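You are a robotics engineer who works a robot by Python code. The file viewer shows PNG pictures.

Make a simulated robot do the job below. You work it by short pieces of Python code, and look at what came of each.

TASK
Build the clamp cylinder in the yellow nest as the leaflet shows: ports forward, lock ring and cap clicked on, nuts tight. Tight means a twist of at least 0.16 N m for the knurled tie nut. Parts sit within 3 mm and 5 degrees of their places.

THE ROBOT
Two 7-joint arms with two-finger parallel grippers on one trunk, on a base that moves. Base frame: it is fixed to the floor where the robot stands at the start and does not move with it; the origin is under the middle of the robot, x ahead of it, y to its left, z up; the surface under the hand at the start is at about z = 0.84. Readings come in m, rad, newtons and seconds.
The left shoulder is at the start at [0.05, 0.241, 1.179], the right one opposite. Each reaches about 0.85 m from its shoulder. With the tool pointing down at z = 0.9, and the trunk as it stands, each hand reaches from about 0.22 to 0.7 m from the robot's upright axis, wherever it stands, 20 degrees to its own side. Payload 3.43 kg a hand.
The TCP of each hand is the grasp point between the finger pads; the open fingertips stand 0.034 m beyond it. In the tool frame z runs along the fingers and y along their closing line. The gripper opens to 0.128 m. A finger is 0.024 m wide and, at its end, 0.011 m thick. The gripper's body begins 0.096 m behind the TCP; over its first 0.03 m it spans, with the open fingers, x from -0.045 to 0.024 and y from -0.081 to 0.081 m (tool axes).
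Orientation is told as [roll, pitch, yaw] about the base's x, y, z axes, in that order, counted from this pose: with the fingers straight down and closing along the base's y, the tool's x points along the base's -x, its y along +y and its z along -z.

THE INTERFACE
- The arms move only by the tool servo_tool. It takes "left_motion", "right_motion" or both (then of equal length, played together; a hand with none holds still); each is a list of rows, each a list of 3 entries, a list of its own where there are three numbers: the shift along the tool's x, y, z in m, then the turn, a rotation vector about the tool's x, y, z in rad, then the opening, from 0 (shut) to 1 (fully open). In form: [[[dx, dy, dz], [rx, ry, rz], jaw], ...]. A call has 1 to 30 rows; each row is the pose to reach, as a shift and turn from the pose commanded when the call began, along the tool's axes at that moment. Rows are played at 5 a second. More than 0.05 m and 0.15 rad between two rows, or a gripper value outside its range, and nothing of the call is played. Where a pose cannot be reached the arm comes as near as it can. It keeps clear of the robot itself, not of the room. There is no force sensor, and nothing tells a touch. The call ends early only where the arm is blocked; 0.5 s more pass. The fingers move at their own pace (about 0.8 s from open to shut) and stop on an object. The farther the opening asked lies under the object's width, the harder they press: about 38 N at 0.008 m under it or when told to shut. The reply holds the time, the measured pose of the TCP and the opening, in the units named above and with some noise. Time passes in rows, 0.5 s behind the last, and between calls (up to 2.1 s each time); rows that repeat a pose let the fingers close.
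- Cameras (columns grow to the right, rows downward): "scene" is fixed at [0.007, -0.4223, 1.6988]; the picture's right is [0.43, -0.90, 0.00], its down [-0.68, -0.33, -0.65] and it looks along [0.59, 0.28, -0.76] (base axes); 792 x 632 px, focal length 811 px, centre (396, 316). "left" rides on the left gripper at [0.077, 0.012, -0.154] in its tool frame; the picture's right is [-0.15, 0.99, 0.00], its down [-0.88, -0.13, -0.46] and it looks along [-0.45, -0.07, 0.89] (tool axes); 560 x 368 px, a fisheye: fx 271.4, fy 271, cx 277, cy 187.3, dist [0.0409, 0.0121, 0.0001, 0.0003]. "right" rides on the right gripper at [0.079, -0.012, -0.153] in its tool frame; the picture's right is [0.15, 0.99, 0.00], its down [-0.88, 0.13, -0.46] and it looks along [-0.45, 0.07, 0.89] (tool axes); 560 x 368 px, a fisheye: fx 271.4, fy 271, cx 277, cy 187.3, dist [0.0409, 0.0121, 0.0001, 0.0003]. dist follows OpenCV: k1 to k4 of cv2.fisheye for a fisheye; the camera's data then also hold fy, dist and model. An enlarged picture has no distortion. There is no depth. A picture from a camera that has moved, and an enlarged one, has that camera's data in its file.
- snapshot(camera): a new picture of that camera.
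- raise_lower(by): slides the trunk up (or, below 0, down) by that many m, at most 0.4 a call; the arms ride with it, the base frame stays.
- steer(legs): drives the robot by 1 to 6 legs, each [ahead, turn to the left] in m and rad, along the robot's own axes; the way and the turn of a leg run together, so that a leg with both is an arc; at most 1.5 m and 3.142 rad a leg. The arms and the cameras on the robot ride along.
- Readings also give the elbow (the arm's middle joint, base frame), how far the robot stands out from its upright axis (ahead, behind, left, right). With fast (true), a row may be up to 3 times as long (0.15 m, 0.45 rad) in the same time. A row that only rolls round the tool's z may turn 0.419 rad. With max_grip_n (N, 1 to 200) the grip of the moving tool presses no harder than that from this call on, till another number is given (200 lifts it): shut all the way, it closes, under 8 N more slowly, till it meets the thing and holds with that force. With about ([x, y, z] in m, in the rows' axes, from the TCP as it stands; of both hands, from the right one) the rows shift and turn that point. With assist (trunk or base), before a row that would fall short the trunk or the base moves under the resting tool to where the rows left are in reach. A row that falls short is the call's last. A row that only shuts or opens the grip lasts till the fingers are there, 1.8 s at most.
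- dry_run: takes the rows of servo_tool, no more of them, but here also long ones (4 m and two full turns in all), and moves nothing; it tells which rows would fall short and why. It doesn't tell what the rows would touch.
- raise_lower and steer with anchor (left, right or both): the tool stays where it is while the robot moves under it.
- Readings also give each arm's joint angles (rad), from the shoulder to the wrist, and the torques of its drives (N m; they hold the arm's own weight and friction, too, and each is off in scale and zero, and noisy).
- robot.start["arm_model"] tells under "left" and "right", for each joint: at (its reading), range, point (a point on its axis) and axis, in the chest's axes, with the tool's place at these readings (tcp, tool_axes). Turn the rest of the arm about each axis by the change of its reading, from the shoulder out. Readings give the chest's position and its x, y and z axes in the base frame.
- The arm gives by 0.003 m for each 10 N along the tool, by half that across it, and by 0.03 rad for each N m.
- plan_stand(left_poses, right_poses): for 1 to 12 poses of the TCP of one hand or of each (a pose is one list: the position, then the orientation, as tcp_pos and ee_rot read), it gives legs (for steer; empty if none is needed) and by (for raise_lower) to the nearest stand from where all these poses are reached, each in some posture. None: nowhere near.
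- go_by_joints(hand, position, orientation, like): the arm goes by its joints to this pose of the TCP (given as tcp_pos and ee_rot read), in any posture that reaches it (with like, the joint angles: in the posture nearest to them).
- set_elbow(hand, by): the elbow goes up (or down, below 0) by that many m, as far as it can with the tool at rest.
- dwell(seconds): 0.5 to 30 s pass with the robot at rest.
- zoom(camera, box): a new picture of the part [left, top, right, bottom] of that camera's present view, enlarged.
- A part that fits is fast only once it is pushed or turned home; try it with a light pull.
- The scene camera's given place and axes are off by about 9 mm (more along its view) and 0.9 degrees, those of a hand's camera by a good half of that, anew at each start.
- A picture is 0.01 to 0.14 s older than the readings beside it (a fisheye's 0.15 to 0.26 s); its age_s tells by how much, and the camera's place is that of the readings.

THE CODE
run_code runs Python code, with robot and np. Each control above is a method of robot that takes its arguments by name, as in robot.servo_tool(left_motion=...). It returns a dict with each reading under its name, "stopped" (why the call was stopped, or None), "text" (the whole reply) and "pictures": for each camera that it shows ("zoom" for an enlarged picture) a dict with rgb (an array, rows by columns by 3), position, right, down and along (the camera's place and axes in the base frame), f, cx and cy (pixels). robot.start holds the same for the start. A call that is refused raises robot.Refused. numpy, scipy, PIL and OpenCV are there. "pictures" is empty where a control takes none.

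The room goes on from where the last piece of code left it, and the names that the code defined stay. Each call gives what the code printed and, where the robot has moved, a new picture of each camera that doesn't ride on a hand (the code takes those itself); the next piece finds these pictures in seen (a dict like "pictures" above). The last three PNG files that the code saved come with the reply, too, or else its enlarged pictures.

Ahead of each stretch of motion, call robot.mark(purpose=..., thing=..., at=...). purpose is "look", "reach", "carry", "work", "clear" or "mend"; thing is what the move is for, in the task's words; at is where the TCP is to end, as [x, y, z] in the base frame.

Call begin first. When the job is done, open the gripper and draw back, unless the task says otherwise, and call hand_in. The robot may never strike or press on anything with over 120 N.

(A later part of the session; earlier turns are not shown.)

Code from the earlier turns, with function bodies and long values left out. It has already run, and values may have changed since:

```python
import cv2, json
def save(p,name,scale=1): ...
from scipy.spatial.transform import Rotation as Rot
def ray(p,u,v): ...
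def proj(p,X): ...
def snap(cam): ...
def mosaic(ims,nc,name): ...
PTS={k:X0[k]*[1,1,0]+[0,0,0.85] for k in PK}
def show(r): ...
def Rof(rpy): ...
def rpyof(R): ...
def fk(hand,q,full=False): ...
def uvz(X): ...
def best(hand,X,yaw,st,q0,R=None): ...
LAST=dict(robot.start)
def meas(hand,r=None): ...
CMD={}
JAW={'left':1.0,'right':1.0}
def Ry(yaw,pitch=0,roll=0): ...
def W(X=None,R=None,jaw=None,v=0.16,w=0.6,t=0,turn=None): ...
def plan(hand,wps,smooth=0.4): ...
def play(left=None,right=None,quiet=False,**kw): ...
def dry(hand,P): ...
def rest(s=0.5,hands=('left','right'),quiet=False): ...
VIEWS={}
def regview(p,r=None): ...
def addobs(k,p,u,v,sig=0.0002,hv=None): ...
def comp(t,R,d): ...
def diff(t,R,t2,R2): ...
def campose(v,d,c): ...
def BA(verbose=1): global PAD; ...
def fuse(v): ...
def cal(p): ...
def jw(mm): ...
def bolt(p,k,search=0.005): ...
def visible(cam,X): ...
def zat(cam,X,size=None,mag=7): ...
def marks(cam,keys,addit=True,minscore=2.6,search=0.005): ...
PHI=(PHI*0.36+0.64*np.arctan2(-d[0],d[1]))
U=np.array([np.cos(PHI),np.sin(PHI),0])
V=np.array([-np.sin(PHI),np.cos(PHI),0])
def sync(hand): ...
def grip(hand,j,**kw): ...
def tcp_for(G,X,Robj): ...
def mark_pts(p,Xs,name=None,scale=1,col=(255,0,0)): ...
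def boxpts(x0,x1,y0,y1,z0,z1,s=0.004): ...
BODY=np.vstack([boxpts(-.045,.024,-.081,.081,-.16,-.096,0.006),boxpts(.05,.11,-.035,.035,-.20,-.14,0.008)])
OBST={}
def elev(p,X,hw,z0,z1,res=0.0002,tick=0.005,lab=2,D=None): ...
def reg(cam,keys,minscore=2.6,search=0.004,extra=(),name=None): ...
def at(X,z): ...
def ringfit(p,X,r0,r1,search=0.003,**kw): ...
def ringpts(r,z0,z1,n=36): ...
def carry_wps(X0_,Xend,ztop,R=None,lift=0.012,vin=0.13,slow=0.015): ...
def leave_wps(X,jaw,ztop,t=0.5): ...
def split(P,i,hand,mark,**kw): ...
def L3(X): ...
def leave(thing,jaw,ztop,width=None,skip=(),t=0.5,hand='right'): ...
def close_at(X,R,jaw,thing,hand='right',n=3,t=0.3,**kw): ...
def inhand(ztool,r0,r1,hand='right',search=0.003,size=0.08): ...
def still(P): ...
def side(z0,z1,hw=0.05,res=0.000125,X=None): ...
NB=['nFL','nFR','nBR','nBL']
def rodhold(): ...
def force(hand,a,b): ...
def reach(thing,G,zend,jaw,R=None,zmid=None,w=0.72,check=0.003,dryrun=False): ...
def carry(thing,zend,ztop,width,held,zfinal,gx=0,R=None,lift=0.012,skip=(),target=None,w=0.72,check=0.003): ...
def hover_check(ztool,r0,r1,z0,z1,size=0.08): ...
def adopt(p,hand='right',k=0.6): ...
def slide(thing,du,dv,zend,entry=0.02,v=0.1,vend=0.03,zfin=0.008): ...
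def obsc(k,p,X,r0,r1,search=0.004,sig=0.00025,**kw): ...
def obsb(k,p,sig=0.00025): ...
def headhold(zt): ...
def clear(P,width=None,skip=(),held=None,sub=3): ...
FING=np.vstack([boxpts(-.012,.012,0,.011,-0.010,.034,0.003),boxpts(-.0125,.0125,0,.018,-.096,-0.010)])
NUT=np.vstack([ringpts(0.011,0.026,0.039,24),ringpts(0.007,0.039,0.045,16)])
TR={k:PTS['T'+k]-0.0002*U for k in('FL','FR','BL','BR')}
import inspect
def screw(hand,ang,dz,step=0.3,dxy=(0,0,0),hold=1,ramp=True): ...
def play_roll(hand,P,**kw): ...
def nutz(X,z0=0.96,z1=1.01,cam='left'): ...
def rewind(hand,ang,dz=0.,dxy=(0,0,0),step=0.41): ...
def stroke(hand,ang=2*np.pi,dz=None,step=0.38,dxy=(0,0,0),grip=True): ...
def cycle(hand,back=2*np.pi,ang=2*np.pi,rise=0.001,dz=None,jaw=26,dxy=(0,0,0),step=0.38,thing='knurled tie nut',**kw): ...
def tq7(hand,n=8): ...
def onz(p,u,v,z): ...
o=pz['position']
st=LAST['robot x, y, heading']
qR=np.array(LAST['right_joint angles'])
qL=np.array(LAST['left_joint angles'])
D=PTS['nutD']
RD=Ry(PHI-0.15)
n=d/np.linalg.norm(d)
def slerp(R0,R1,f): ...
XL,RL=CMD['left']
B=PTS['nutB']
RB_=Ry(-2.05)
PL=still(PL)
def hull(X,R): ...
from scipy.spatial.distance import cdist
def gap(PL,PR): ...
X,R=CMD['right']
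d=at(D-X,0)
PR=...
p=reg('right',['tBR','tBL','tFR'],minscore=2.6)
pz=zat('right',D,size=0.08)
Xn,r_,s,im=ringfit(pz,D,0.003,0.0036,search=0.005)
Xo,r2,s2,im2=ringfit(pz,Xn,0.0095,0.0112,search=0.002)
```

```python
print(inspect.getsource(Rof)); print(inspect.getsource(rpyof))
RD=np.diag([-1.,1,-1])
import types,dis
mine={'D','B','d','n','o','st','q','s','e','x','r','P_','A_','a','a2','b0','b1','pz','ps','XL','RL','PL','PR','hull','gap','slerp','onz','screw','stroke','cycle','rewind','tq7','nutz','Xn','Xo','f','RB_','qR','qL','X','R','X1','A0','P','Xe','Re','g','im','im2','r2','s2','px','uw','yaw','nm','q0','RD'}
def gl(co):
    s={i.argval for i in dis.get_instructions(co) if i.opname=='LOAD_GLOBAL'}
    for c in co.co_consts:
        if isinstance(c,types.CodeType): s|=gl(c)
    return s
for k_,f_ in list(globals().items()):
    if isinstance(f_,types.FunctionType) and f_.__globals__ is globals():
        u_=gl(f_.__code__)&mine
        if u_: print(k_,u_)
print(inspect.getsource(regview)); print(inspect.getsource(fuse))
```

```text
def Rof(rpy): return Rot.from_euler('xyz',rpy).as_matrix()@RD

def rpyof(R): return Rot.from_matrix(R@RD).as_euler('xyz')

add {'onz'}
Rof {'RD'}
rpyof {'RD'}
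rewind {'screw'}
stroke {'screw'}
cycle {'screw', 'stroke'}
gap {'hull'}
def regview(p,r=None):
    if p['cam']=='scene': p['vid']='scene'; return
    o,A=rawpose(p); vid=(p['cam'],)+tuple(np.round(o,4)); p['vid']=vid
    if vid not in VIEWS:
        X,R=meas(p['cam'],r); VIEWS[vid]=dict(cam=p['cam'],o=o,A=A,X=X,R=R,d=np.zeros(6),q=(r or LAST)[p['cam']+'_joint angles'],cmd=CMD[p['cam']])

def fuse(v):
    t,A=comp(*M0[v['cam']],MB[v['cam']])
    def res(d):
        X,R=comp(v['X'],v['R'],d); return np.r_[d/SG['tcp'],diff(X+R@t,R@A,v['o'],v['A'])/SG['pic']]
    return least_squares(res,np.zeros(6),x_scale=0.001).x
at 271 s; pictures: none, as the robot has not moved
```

```python
for k_ in [k for k,v in VIEWS.items() if np.abs(v['d']).max()>0.1]: del VIEWS[k_]
print(rpyof(CMD['right'][1]),rpyof(CMD['left'][1]),rpyof(meas('right')[1]))
XL,RL=CMD['left']; NBp=PTS['nutB']; RnB=Ry(-2.0)
PL=still(plan('left',[W(at(NBp+0.02*V,0.985),slerp(RL,RnB,0.85),jw(48),v=0.12,w=0.6),W(at(NBp,0.94),RnB,jw(42),v=0.1),W(at(NBp,0.915),v=0.05)]))
c=clear(PL); dry('left',PL)
clear([(at(NBp,0.915),RnB,jw(42)),(at(NBp,0.885),RnB,jw(42))])
assert c>0.01
robot.mark(purpose='reach',thing='knurled tie nut',at=L3(at(NBp,0.915)))
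play(left=PL)
p=reg('left',NB,minscore=2.6)
pz=zat('left',NBp,size=0.08)
Xn,r_,s,im=ringfit(pz,NBp,0.003,0.0036,search=0.005); print('nutB',Xn,r_,s,'tcp',p['tcp'][0],rpyof(p['tcp'][1]))
mosaic([pz['rgb'],im],2,'z0.png'); save(p,'l.png',1.5)
print(LAST["left joints allow a turn about the tool's z of"])
```

```text
[ 0.      0.     -0.4194] [ 0.    -0.821 -1.84 ] [-0.001 -0.003 -0.411]
clearance mm: {} rows 14
every row is in reach
clearance mm: {'tie-1+1': (24.8, 1.0), 'tie+1+1': (19.5, 1.0), 'tube': (9.5, 1.0), 'table': (11.0, 1.0)} rows 2
t=274.4 left [0.5401 0.1075 0.9155] rpy [ 0.001 -0.001 -2.003] open 0.0419 err mm [-0.5  2.   0.5] mrad [-1. -0. -3.]
   q [1.653, 0.62, -1.756, 2.248, -1.604, 1.421, 2.766] tq [10.03, -1.4, 6.12, 0.61, -0.15, -0.02, 0.2]
   base [0.2219, 0.0001, 0.0] chest [0.2232, 0.0002, 1.1768]
nFL left [-0.1  0.8] 3.9  | nFR left [ 2.9 -3.6] 0.4 skip | nBR left [-3.9 -0.5] 0.4 skip | nBL left [-0.5  0.8] 4.2  | 
  view dev [-1.1  0.6 -0.5  0.  -0.8 -0.9] worst 0.12
nutB [0.5405 0.1049 0.859 ] 0.0032999999999999995 2.8955433639852055 tcp [0.5402 0.1062 0.916 ] [ 0.001  -0.0018 -2.0021]
[5.76, -0.175]
at 274 s; pictures: scene, z0.png, l.png
```

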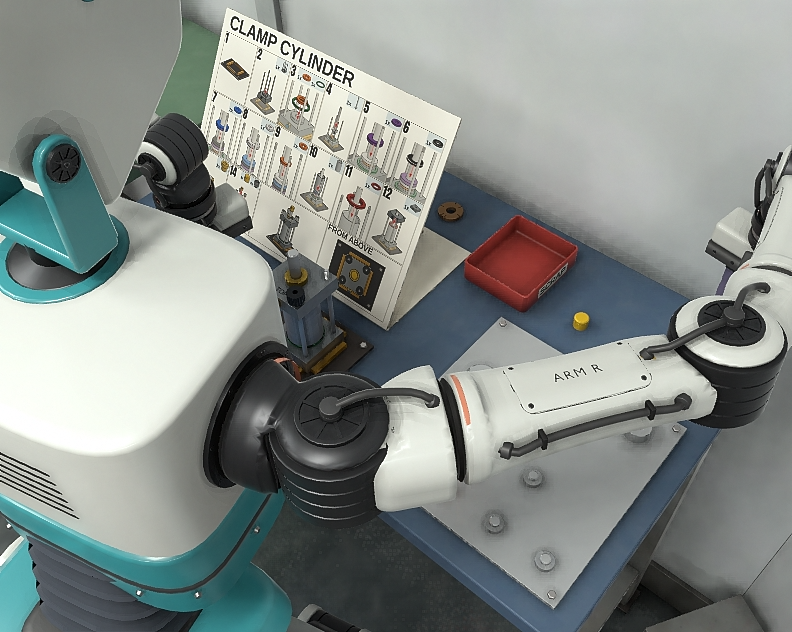

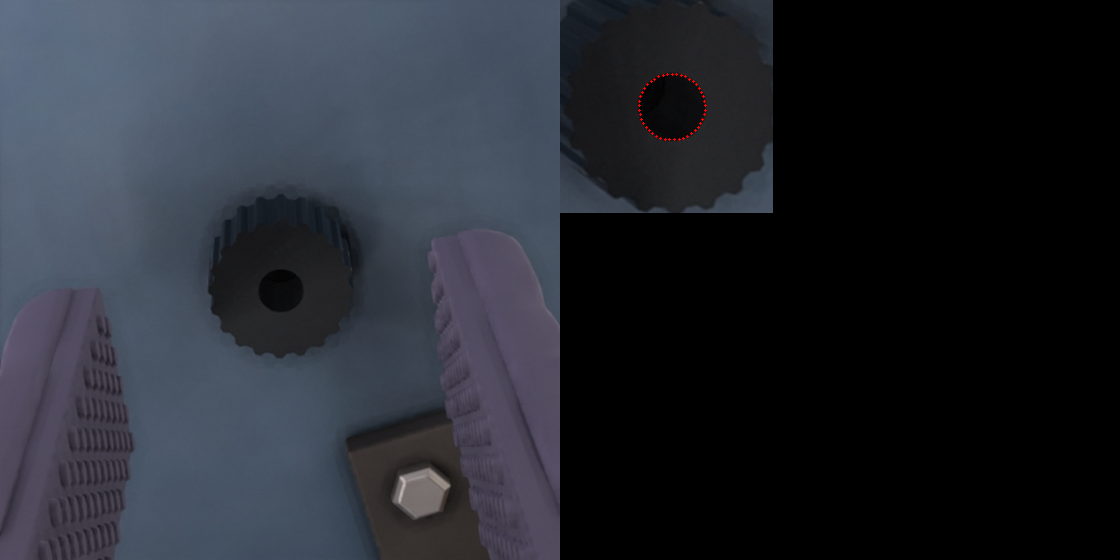

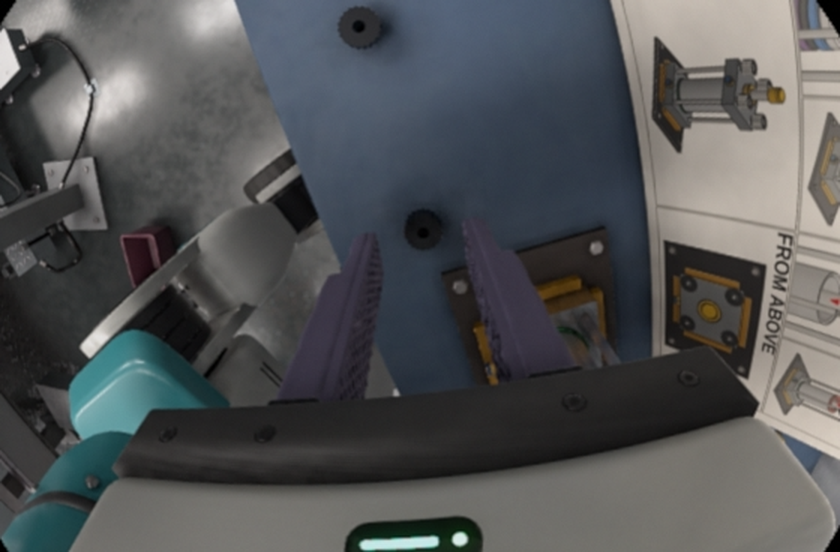

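```python
def tiplook(hand):
    p=cal(snap(hand)); Xt,Rt=p['tcp']; g=LAST[hand+'_opening']/2; ims=[]
    for sgn in (-1,1):
        C=Xt+Rt@[0.012,sgn*g,0.034]; z=zat(hand,C,size=0.035)
        xs=np.arange(-0.012,0.012,0.00005); Q=C+xs[None,:,None]*Rt[:,1]-xs[:,None,None]*Rt[:,0]
        uv=proj(z,Q.reshape(-1,3)).reshape(len(xs),len(xs),2).astype(np.float32); im=cv2.remap(z['rgb'],uv[...,0],uv[...,1],cv2.INTER_CUBIC).copy()
        im=np.clip(im.astype(float)*1.6,0,255).astype(np.uint8)
        for i in range(-5,6): 
            cv2.circle(im,(240+20*i,240),1,(255,255,0),-1); cv2.circle(im,(240,240+20*i),1,(255,255,0),-1)
        ims.append(im)
    return ims
mosaic(tiplook('left')+tiplook('right'),4,'z0.png')
```

```text
at 274 s; pictures: z0.png
```

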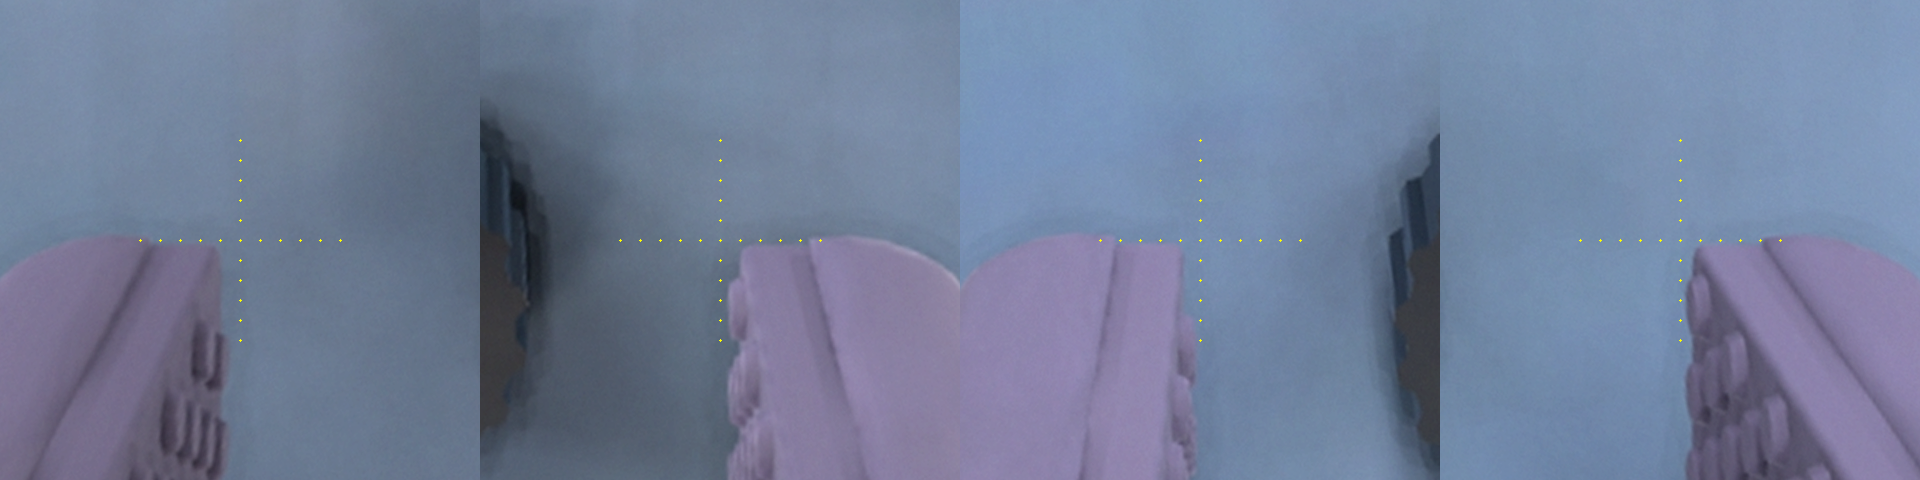

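```python
adopt(p,'left',k=1)
G=at(Xn,0.8855)
robot.mark(purpose='reach',thing='knurled tie nut',at=L3(G))
P=plan('left',[W(at(G,0.897),RnB,jw(32),v=0.06),W(G,v=0.03)],smooth=0.2); P+=[(P[-1][0],P[-1][1],0.0)]*2
play(left=P,max_grip_n=15)
p=reg('left',['nFL','nBL'],minscore=2.6); print(p['tcp'][0],rpyof(p['tcp'][1]))
Xc,g,pz,im=inhand(p['tcp'][0][2]-0.859,0.003,0.0036,hand='left',size=0.07)
mosaic([pz['rgb'],im],2,'z0.png')
def carry_nut(hand,T,yaw,ztop=1.066,zend=1.037,g=(0,0),lift=0.012,side=0.085,skip=()):
    X,R0=CMD[hand]; R=Ry(yaw); Xe=at(T,zend)-R@[g[0],g[1],0]
    d=at(Xe-X,0); L=np.linalg.norm(d); n=d/L; s=min(side,0.8*L)
    wp=[W(X+[0,0,lift],v=0.05),W(X+[0,0,0.045],v=0.16),W(at(Xe-n*s,ztop-0.012),slerp(R0,R,0.85),v=0.22,w=0.72),W(at(Xe-n*0.012,ztop-0.012),R,v=0.14,w=0.72),W(at(Xe,zend+0.009),v=0.06),W(Xe,v=0.035)]
    P=still(plan(hand,wp)); c=clear(P,0.0215,skip=skip,held=NUT); return P,c,Xe
for yw in (-1.6,-1.3):
    P,c,Xe=carry_nut('left',TR['BL'],yw); dry('left',P)
```

```text
t=277.6 left [0.5412 0.1054 0.884 ] rpy [-0.003  0.    -2.002] open 0.0196 err mm [ 0.6  0.5 -1.5] mrad [ 1.  3. -2.]
   q [1.59, 0.604, -1.803, 2.225, -1.693, 1.384, 2.772] tq [10.72, -1.13, 6.06, 1.15, -0.07, 0.08, 0.22]
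   base [0.2219, 0.0001, 0.0] chest [0.2232, 0.0002, 1.1768]
nFL left [-2.1  3.7] 0.9 skip | nBL left [-0.3  1.3] 4.5  | 
  view dev [-0.7  0.3 -0.6 -0.7 -1.7 -0.5] worst 0.13
[0.5412 0.1046 0.8846] [-0.0023 -0.0017 -2.0015]
held [0.5412 0.1046 0.859 ] r 0.0034 score 1.8 in tool mm [ 0.   0.  25.6]
clearance mm: {'tie-1+1': (24.3, 0.0), 'tie+1+1': (7.1, 12.0), 'rod': (5.1, 11.0), 'tube': (12.4, 0.0), 'collar': (19.6, 12.0), 'table': (2.9, 0.0)} rows 14
every row is in reach
clearance mm: {'tie-1+1': (24.3, 0.0), 'tie+1+1': (7.1, 13.0), 'rod': (5.7, 10.0), 'tube': (12.5, 0.0), 'collar': (19.5, 13.0), 'table': (3.0, 0.0)} rows 15
every row is in reach
at 278 s; pictures: scene, z0.png
```

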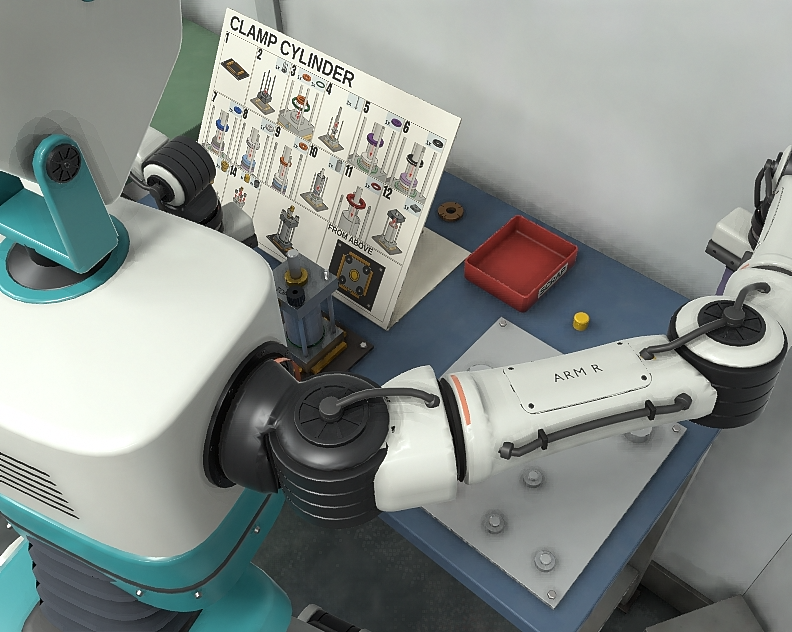

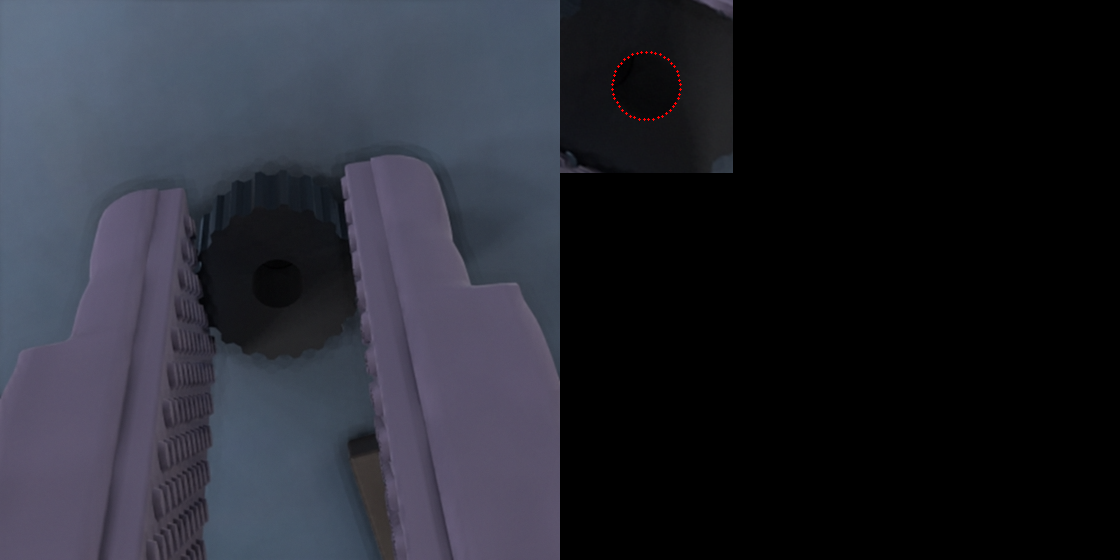

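```python
adopt(p,'left',k=1)
P,c,Xe=carry_nut('left',TR['BL'],-1.7); assert c>0.004
robot.mark(purpose='carry',thing='knurled tie nut',at=L3(at(Xe,1.02)))
play(left=P)
p=reg('left',NB,minscore=2.6); print(p['tcp'][0],rpyof(p['tcp'][1]))
Xc,g,pz,im=inhand(0.0256,0.003,0.0036,hand='left',size=0.08); print('off uv',np.round(uvz(Xc-TR['BL'])[:2]*1000,1))
snap('scene'); zs=zat('scene',at(TR['BL'],0.995),size=0.11)
mosaic([pz['rgb'],elev(zs,TR['BL'],0.04,0.96,1.03,res=0.000125)],2,'z0.png')
print(LAST["left joints allow a turn about the tool's z of"])
```

```text
clearance mm: {'tie-1+1': (24.3, 0.0), 'tie+1+1': (7.1, 12.0), 'rod': (5.8, 11.0), 'tube': (11.3, 0.0), 'collar': (19.5, 12.0), 'table': (1.9, 0.0)} rows 14
t=280.5 left [0.5972 0.0085 1.037 ] rpy [ 0.003  0.    -1.696] open 0.0196 err mm [-1.1 -0.1  0. ] mrad [-0. -3.  4.]
   q [1.885, 0.279, -1.581, 1.796, -1.265, 1.58, 2.964] tq [12.04, -0.77, 6.71, -1.05, -0.19, 0.04, 0.22]
   base [0.2219, 0.0001, 0.0] chest [0.223, -0.0006, 1.1724]
nFL left [-0.9 -0.1] 4.3  | nFR left [-0.8 -0.3] 1.0 skip | nBR left [-0.6  0.8] 2.7  | nBL left [-0.8 -0. ] 4.1  | 
  view dev [-0.2  1.1 -0.8 -1.1  1.4  1.2] worst 0.4
[0.5982 0.0082 1.0378] [ 0.0041  0.0014 -1.6972]
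held [0.5983 0.0082 1.0122] r 0.0034 score 1.8 in tool mm [ 0.  -0.  25.6]
off uv [ 0.1 -0.4]
[5.934, 0.0]
at 281 s; pictures: scene, z0.png
```

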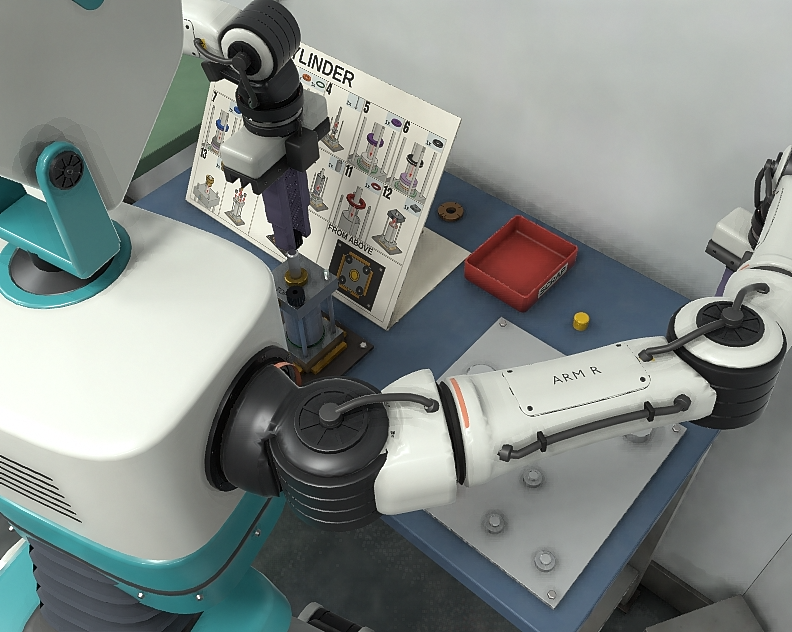

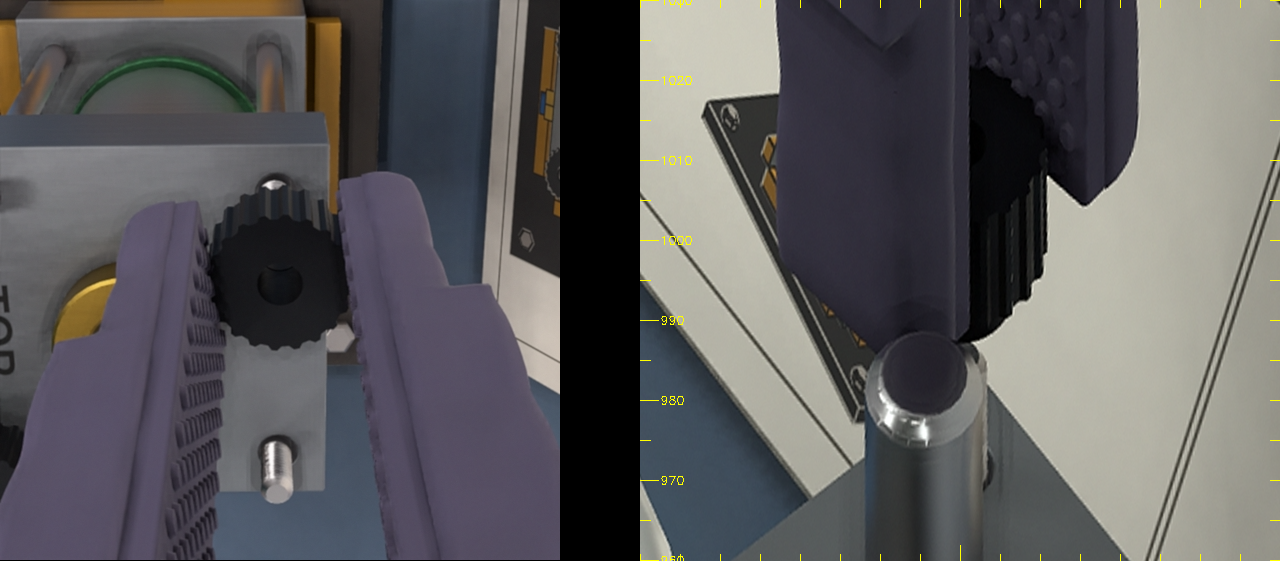

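```python
adopt(p,'left',k=1)
X=CMD['left'][0]; X1=X-0.0000*U+0.0003*V
robot.mark(purpose='carry',thing='knurled tie nut',at=L3(at(X1,1.0195)))
A0=LAST
play(left=still(plan('left',[W(X1-[0,0,0.002],Ry(-1.72),t=0.3),W(at(X1,1.0195),v=0.02)],smooth=0.3)))
print('force',np.round(force('left',A0,LAST),1))
p=reg('left',['nFL','nBL'],minscore=2.6); print(p['tcp'][0],rpyof(p['tcp'][1]))
Xc,g,pz,im=inhand(0.0256,0.003,0.0036,hand='left',size=0.08); print('off uv',np.round(uvz(Xc-TR['BL'])[:2]*1000,1))
def sview(X,z0=0.96,z1=1.03,hw=0.04,res=0.000125):
    snap('scene'); return elev(zat('scene',at(X,(z0+z1)/2),size=0.11),X,hw,z0,z1,res=res)
mosaic([pz['rgb'],sview(TR['BL'])],2,'z0.png')
print(LAST["left joints allow a turn about the tool's z of"])
```

```text
t=282.2 left [0.5978 0.0084 1.0202] rpy [-0.003 -0.002 -1.717] open 0.0196 err mm [-0.5 -0.1  0.7] mrad [-2.  3.  3.]
   q [1.852, 0.283, -1.602, 1.808, -1.293, 1.552, 2.946] tq [11.3, -0.45, 5.68, -1.16, -0.46, 0.33, 0.17]
   base [0.2218, 0.0001, 0.0] chest [0.2225, -0.0007, 1.1725]
force [ 1.   1.2 -2.6]
nFL left [-0.5  0.3] 4.5  | nBL left [-0.1  0.2] 4.1  | 
  view dev [-0.6  0.2  0.2 -0.5 -0.7 -1.2] worst 0.2
[0.5979 0.0078 1.02  ] [-0.0025 -0.0027 -1.7158]
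held [0.5979 0.0077 0.9944] r 0.0034 score 1.2 in tool mm [ 0.   0.  25.6]
off uv [-0.2 -1. ]
[5.934, -0.873]
at 282 s; pictures: scene, z0.png
```

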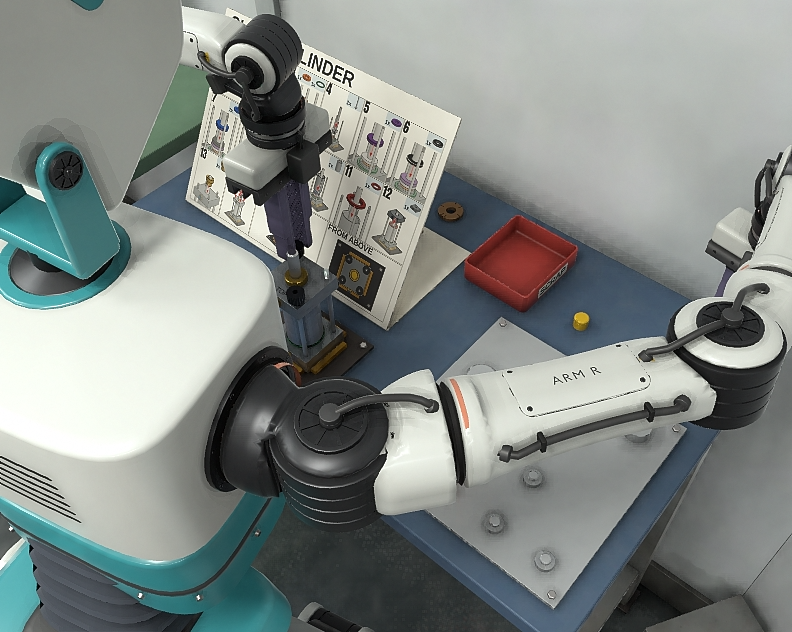

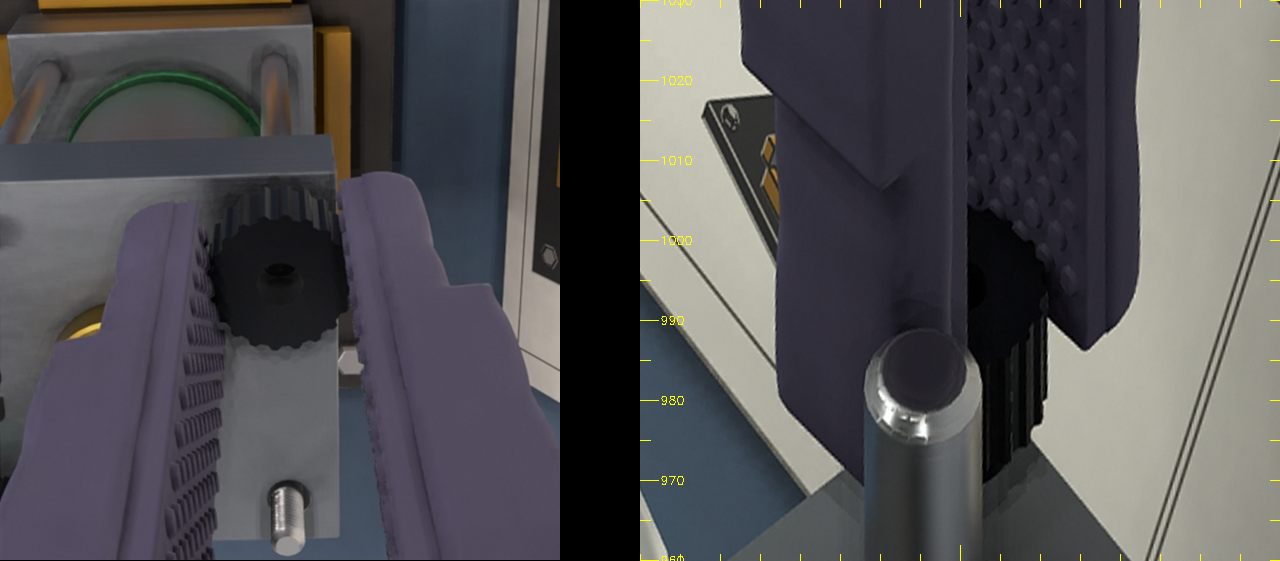

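```python
TURN={'BL':0.}
X,R=CMD['left']; robot.mark(purpose='work',thing='knurled tie nut',at=L3(X-[0,0,0.001]))
r=play_roll('left',stroke('left',5.7,dz=0.0012,grip=False)); TURN['BL']+=5.7
print(LAST["left joints allow a turn about the tool's z of"])
p=reg('left',NB,minscore=2.6); print(p['tcp'][0],rpyof(p['tcp'][1]))
Xc,g,pz,im=inhand(0.0256,0.003,0.0036,hand='left',size=0.08); print('off uv',np.round(uvz(Xc-TR['BL'])[:2]*1000,1))
mosaic([pz['rgb'],sview(TR['BL'])],2,'z0.png')
```

```text
t=285.8 left [0.5987 0.0095 1.02  ] rpy [-0.001  0.002 -1.14 ] open 0.0196 err mm [0.4 1.  1.7] mrad [ 1.  2. -3.]
   q [1.642, 0.264, -1.389, 1.81, -1.452, 1.751, -2.716] tq [11.54, 0.06, 6.27, -0.07, -0.54, 0.31, 0.16]
   base [0.2218, 0.0001, 0.0] chest [0.2236, -0.0, 1.1746]
[0.175, -6.283]
nFL left [-2.4  4. ] 0.9 skip | nFR left [-1.5  4.2] 1.0 skip | nBR left [-0.6  3.7] 0.8 skip | nBL left [ 2.6 -0.6] 3.9  | 
  view dev [ 0.9 -2.1  0.2  0.6  0.7 -1.3] worst 0.25
[0.5964 0.0095 1.0198] [-0.0016  0.0027 -1.1387]
held [0.5964 0.0094 0.9942] r 0.0034 score 1.3 in tool mm [-0.1  0.  25.6]
off uv [-2.   0.3]
at 286 s; pictures: scene, z0.png
```

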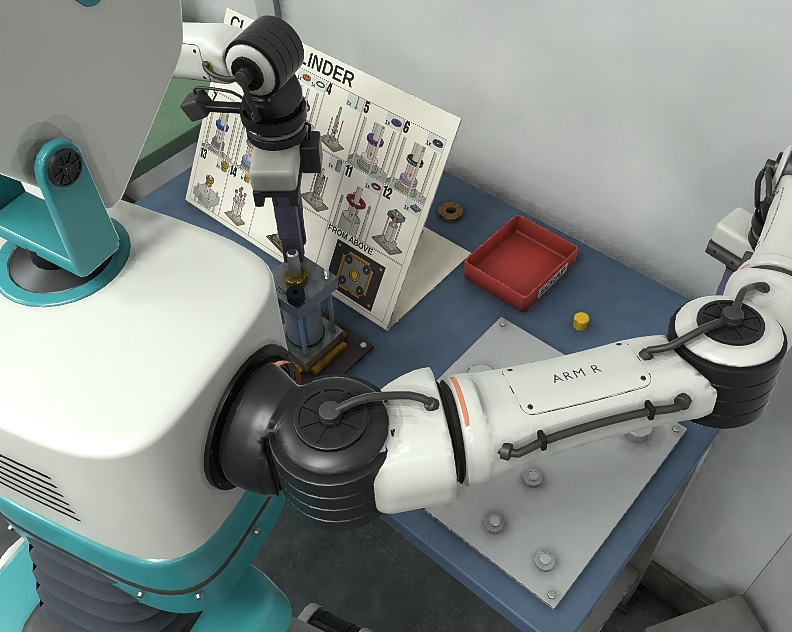

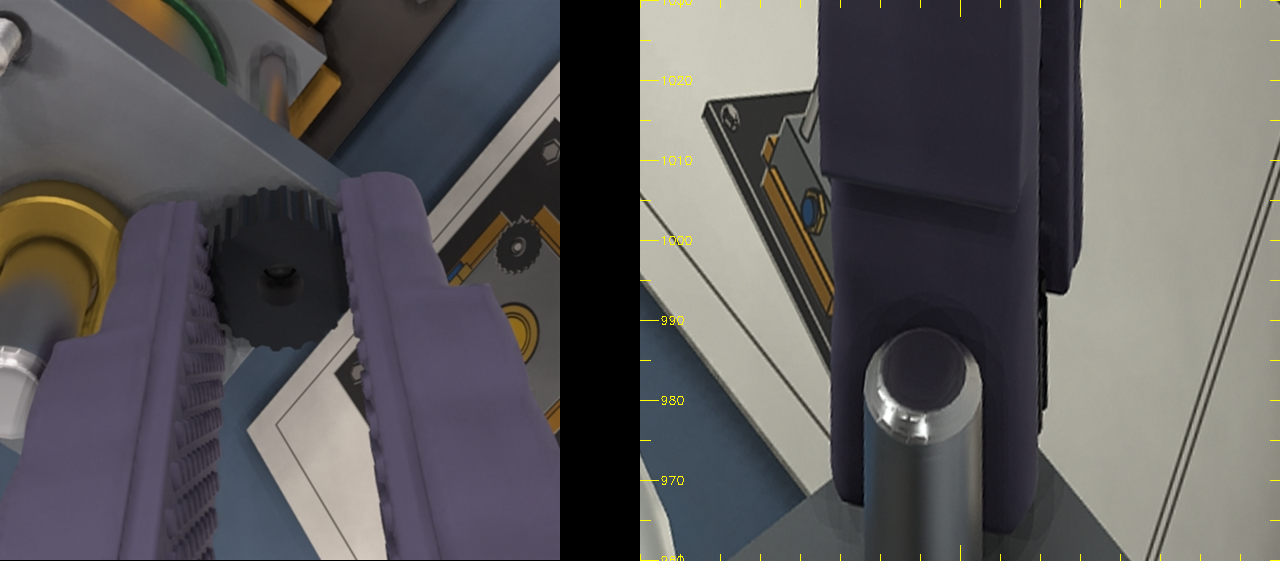

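```python
def regrip(hand,back,rise=0.001,jaw=26,dxy=(0,0,0),thing='knurled tie nut',**kw):
    X,R=CMD[hand]; robot.mark(purpose='work',thing=thing,at=L3(X))
    j0=JAW[hand]; JAW[hand]=jw(jaw)
    P=[(X,R,jw(jaw))]+screw(hand,-back,-rise,step=0.41,dxy=dxy,hold=0); JAW[hand]=j0
    P+=[P[-1],(P[-1][0],P[-1][1],0.0)]
    r=play_roll(hand,P,**kw)
    if r['stopped']: raise RuntimeError('stopped')
def turn(hand,key,ang,**kw):
    r=play_roll(hand,stroke(hand,ang,grip=False,**kw)); TURN[key]+=ang; print(key,'turns',round(TURN[key]/2/np.pi,2))
    if r['stopped']: raise RuntimeError('stopped')
regrip('left',5.7,rise=0.001)
p=reg('left',['nFL','nBL'],minscore=2.6); print(p['tcp'][0],rpyof(p['tcp'][1]))
Xc,g,pz,im=inhand(p['tcp'][0][2]-0.9937,0.003,0.0036,hand='left',size=0.08); print('off uv',np.round(uvz(Xc-TR['BL'])[:2]*1000,1))
s1=sview(TR['BL'])
mosaic([pz['rgb'],s1],2,'z0.png')
```

```text
t=290.7 left [0.5981 0.0083 1.0195] rpy [ 0.002  0.001 -1.715] open 0.0195 err mm [-0.2 -0.2  0.2] mrad [ 1. -2.  5.]
   q [1.963, 0.269, -1.738, 1.819, -1.216, 1.429, 2.918] tq [11.97, -0.25, 6.88, -1.36, -0.11, 0.08, 0.2]
   base [0.2219, 0.0001, 0.0] chest [0.2224, 0.0002, 1.1769]
nFL left [-1. -0.] 4.2  | nBL left [-0.3  0. ] 4.1  | 
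  view dev [ 0.1 -0.1  0.4  0.2 -0.7  0.4] worst 0.31
[0.598  0.0085 1.0191] [ 0.0018  0.0003 -1.7154]
held [0.5979 0.0078 0.9937] r 0.0035 score 1.3 in tool mm [-0.7  0.  25.4]
off uv [-0.1 -0.9]
at 291 s; pictures: scene, z0.png
```

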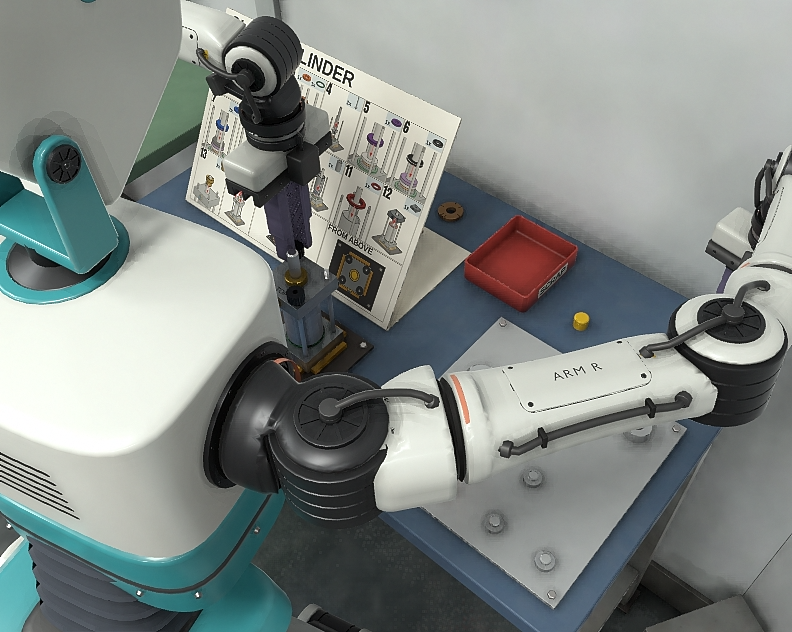

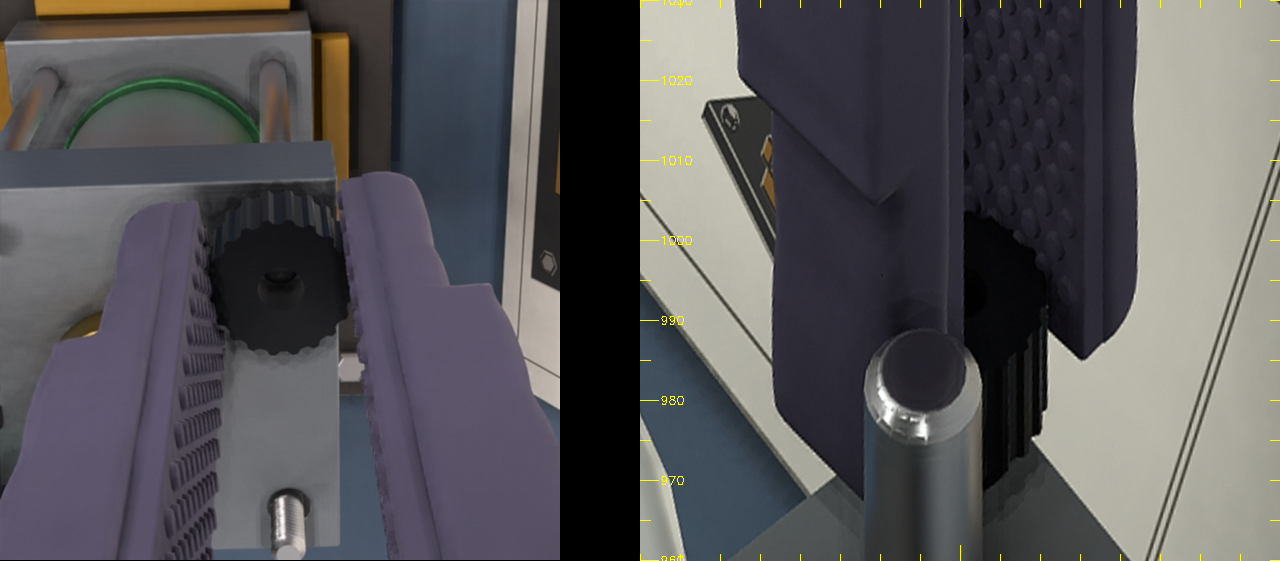

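```python
def turn(hand,key,ang,ecc=(0,0),**kw):
    X,R=CMD[hand]; e=np.array([ecc[0],ecc[1],0.]); robot.mark(purpose='work',thing='knurled tie nut',at=L3(X-[0,0,ang/2/np.pi*0.001]))
    P=[(x+R@e-r_@e,r_,j) for x,r_,j in stroke(hand,ang,grip=False,**kw)]
    r=play_roll(hand,P); TURN[key]+=ang; print(key,'turns',round(TURN[key]/2/np.pi,2))
    if r['stopped']: raise RuntimeError('stopped')
    return CMD[hand][1]@e
def look_nut(hand,key,keys,z0=0.9946):
    p=reg(hand,keys,minscore=2.6); zt=z0-TURN[key]/2/np.pi*0.001
    Xc,g,pz,im=inhand(p['tcp'][0][2]-zt,0.003,0.0036,hand=hand,size=0.08,search=0.002); print('tcp',p['tcp'][0],'off uv',np.round(uvz(Xc-TR[key])[:2]*1000,1))
    return g,pz
sh=turn('left','BL',5.7,ecc=(-0.0006,0))
regrip('left',5.7,rise=0.0009,dxy=sh)
g,pz=look_nut('left','BL',['nFL','nBL']); s2=sview(TR['BL'])
assert np.abs(g[:2]).max()<0.0012
sh=turn('left','BL',5.7,ecc=g[:2]*0.8)
regrip('left',5.7,rise=0.0009,dxy=sh)
g,pz2=look_nut('left','BL',['nFL','nBL']); s3=sview(TR['BL'])
mosaic([pz['rgb'],s2,pz2['rgb'],s3],2,'z0.png')
```

```text
t=294.4 left [0.5969 0.0082 1.0181] rpy [-0.003  0.    -1.14 ] open 0.0194 err mm [-1.1 -0.2 -0.3] mrad [-1.  3. -3.]
   q [1.632, 0.267, -1.386, 1.817, -1.461, 1.749, -2.714] tq [12.26, -1.22, 6.94, 0.21, -0.08, 0.03, 0.2]
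   base [0.2219, 0.0001, 0.0] chest [0.2223, 0.0001, 1.1764]
BL turns 1.81
t=299.8 left [0.5977 0.0082 1.019 ] rpy [-0.004  0.006 -1.717] open 0.0198 err mm [-0.5  0.3 -0.3] mrad [7. 3. 3.]
   q [1.958, 0.265, -1.731, 1.81, -1.215, 1.44, 2.916] tq [12.06, 0.18, 6.83, -1.3, -0.13, 0.06, 0.2]
   base [0.2219, 0.0001, 0.0] chest [0.2222, 0.0001, 1.1768]
nFL left [-1.   0.5] 4.1  | nBL left [-0.4  0.6] 4.2  | 
  view dev [-0.5  0.4  0.3 -1.3 -1.4  0.7] worst 0.26
held [0.598  0.0078 0.9928] r 0.0035 score 1.4 in tool mm [-0.   0.  25.9]
tcp [0.598  0.0077 1.0187] off uv [-0.1 -0.9]
t=303.4 left [0.5974 0.0076 1.0173] rpy [-0.004  0.004 -1.135] open 0.0196 err mm [-0.8 -0.2 -1.1] mrad [2. 5. 2.]
   q [1.62, 0.264, -1.382, 1.815, -1.471, 1.756, -2.709] tq [12.44, -1.59, 7.2, -0.01, -0.25, 0.02, 0.21]
   base [0.2219, 0.0001, 0.0] chest [0.2244, -0.0007, 1.1784]
BL turns 2.72
t=308.2 left [0.5974 0.0076 1.0178] rpy [ 0.    -0.002 -1.716] open 0.0199 err mm [-0.8 -0.2 -1.5] mrad [-2.  0.  4.]
   q [1.946, 0.272, -1.717, 1.817, -1.229, 1.447, 2.923] tq [11.92, -0.17, 6.59, -1.41, -0.07, 0.08, 0.2]
   base [0.2219, 0.0001, 0.0] chest [0.2243, -0.0003, 1.1751]
nFL left [-0.6 -0.3] 4.5  | nBL left [-0.2 -0.4] 4.2  | 
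  view dev [ 0.3  0.4  0.1 -0.9  0.4 -0.1] worst 0.19
held [0.598  0.008  0.9919] r 0.0034 score 1.6 in tool mm [ 0.3  0.1 25.8]
tcp [0.5978 0.0078 1.0177] off uv [-0.2 -0.7]
at 308 s; pictures: scene, z0.png
```

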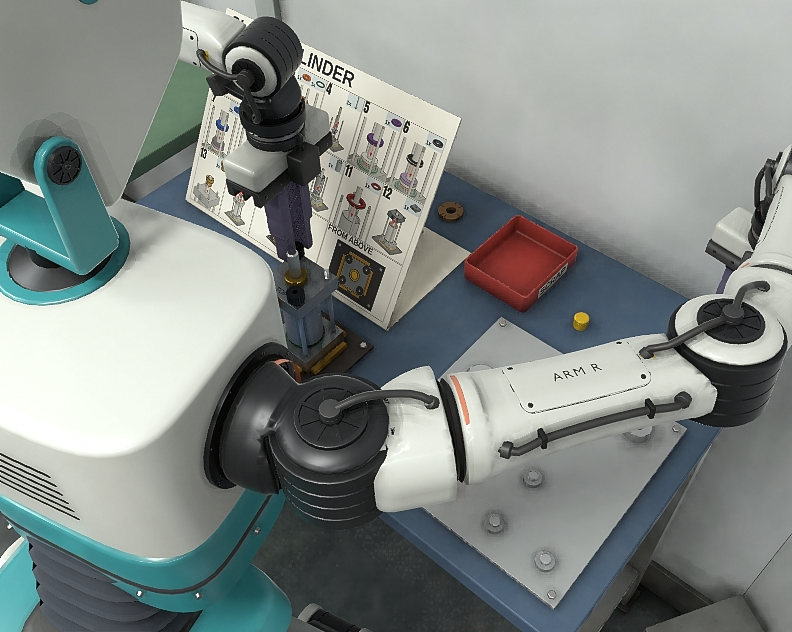

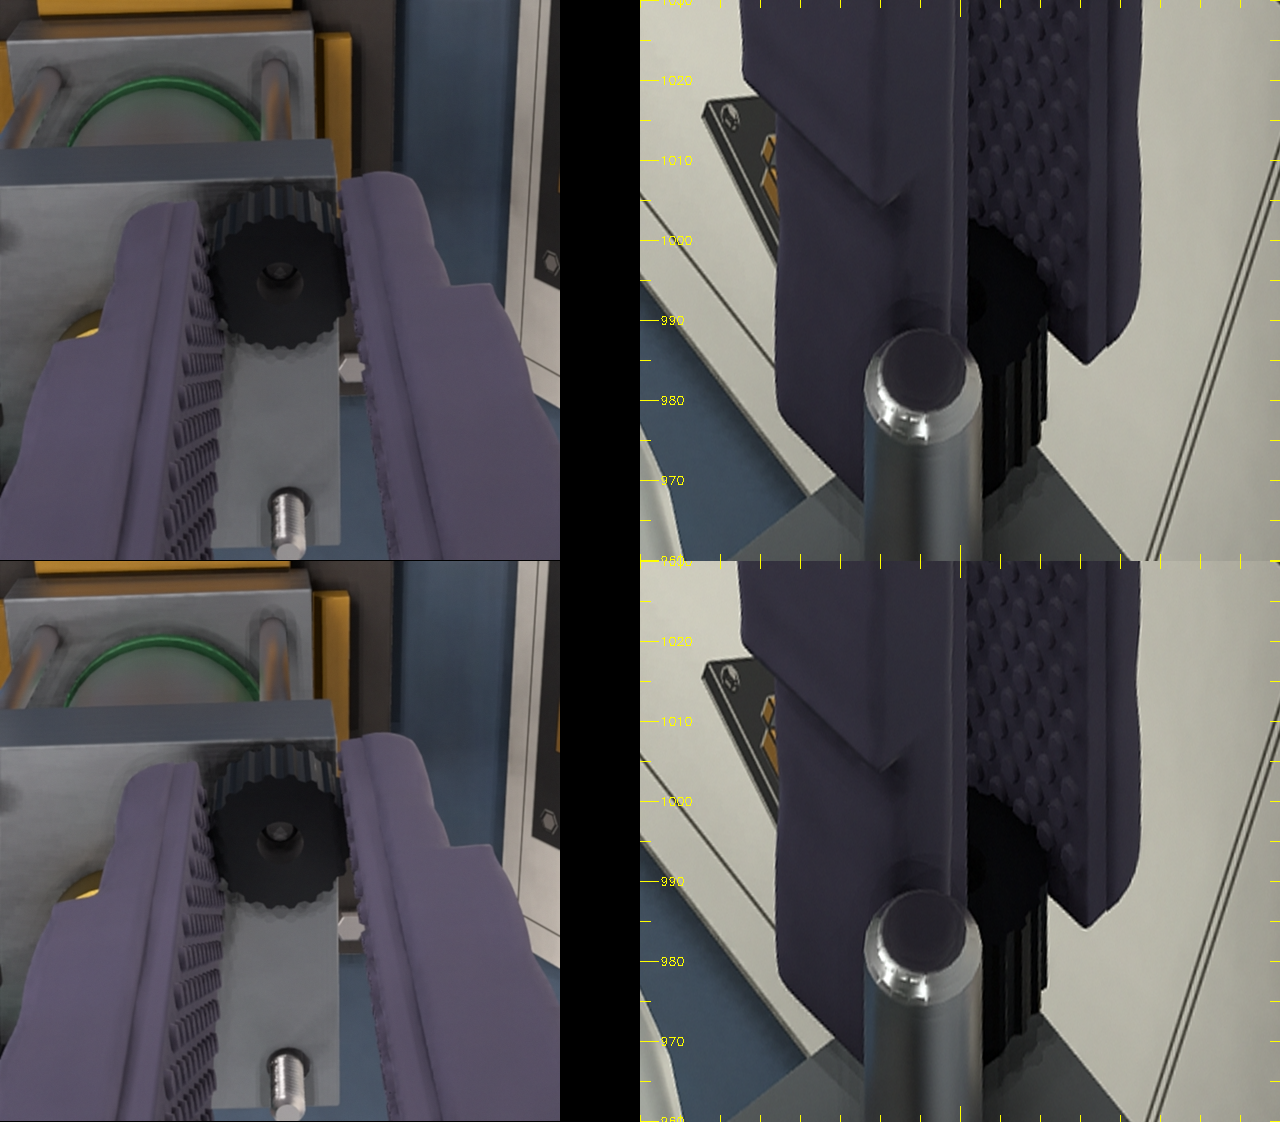

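```python
sh=turn('left','BL',5.7,ecc=g[:2]*0.8)
regrip('left',5.7,rise=0.0007,dxy=sh)
g,pz=look_nut('left','BL',['nFL','nBL']); s2=sview(TR['BL'])
assert np.abs(g[:2]).max()<0.0012
sh=turn('left','BL',2.9,ecc=g[:2]*0.8,step=0.3)
p=cal(snap('left')); Xt,Rt=p['tcp']; pz2=zat('left',Xt+Rt@[0,0,0.026],size=0.08); s3=sview(TR['BL'])
mosaic([pz['rgb'],s2,pz2['rgb'],s3],2,'z0.png')
```

```text
t=311.9 left [0.5975 0.0075 1.0169] rpy [-0.003  0.003 -1.138] open 0.0195 err mm [-0.9 -0.3 -1.5] mrad [ 1.  4. -1.]
   q [1.627, 0.264, -1.388, 1.812, -1.464, 1.752, -2.714] tq [12.26, -1.25, 7.07, 0.03, -0.21, 0.13, 0.17]
   base [0.2219, 0.0001, 0.0] chest [0.223, -0.0001, 1.1768]
BL turns 3.63
t=316.6 left [0.5974 0.0076 1.0173] rpy [ 0.     0.002 -1.722] open 0.0196 err mm [-0.9 -0.4 -1.8] mrad [ 2. -0. -2.]
   q [1.946, 0.271, -1.717, 1.817, -1.229, 1.449, 2.922] tq [11.82, -0.52, 6.72, -1.54, -0.06, 0.14, 0.15]
   base [0.2219, 0.0001, 0.0] chest [0.2233, 0.0, 1.1755]
nFL left [-1.1 -0.4] 4.3  | nBL left [-0.6 -0.4] 4.2  | 
  view dev [ 0.1  0.4 -0.1 -1.3  0.5 -1.6] worst 0.23
held [0.5979 0.0078 0.991 ] r 0.0034 score 1.7 in tool mm [ 0.1  0.1 26.4]
tcp [0.5978 0.0077 1.0174] off uv [-0.2 -0.8]
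t=319.2 left [0.598  0.0088 1.0176] rpy [0.005 0.003 1.664] open 0.0197 err mm [-0.5  0.6 -1. ] mrad [-3.  5.  1.]
   q [1.742, 0.283, -1.503, 1.815, -1.377, 1.639, 0.07] tq [12.41, 0.37, 7.03, -1.05, -0.66, 0.32, 0.05]
   base [0.2218, 0.0001, 0.0] chest [0.2231, -0.0001, 1.175]
BL turns 4.09
at 319 s; pictures: scene, z0.png
```

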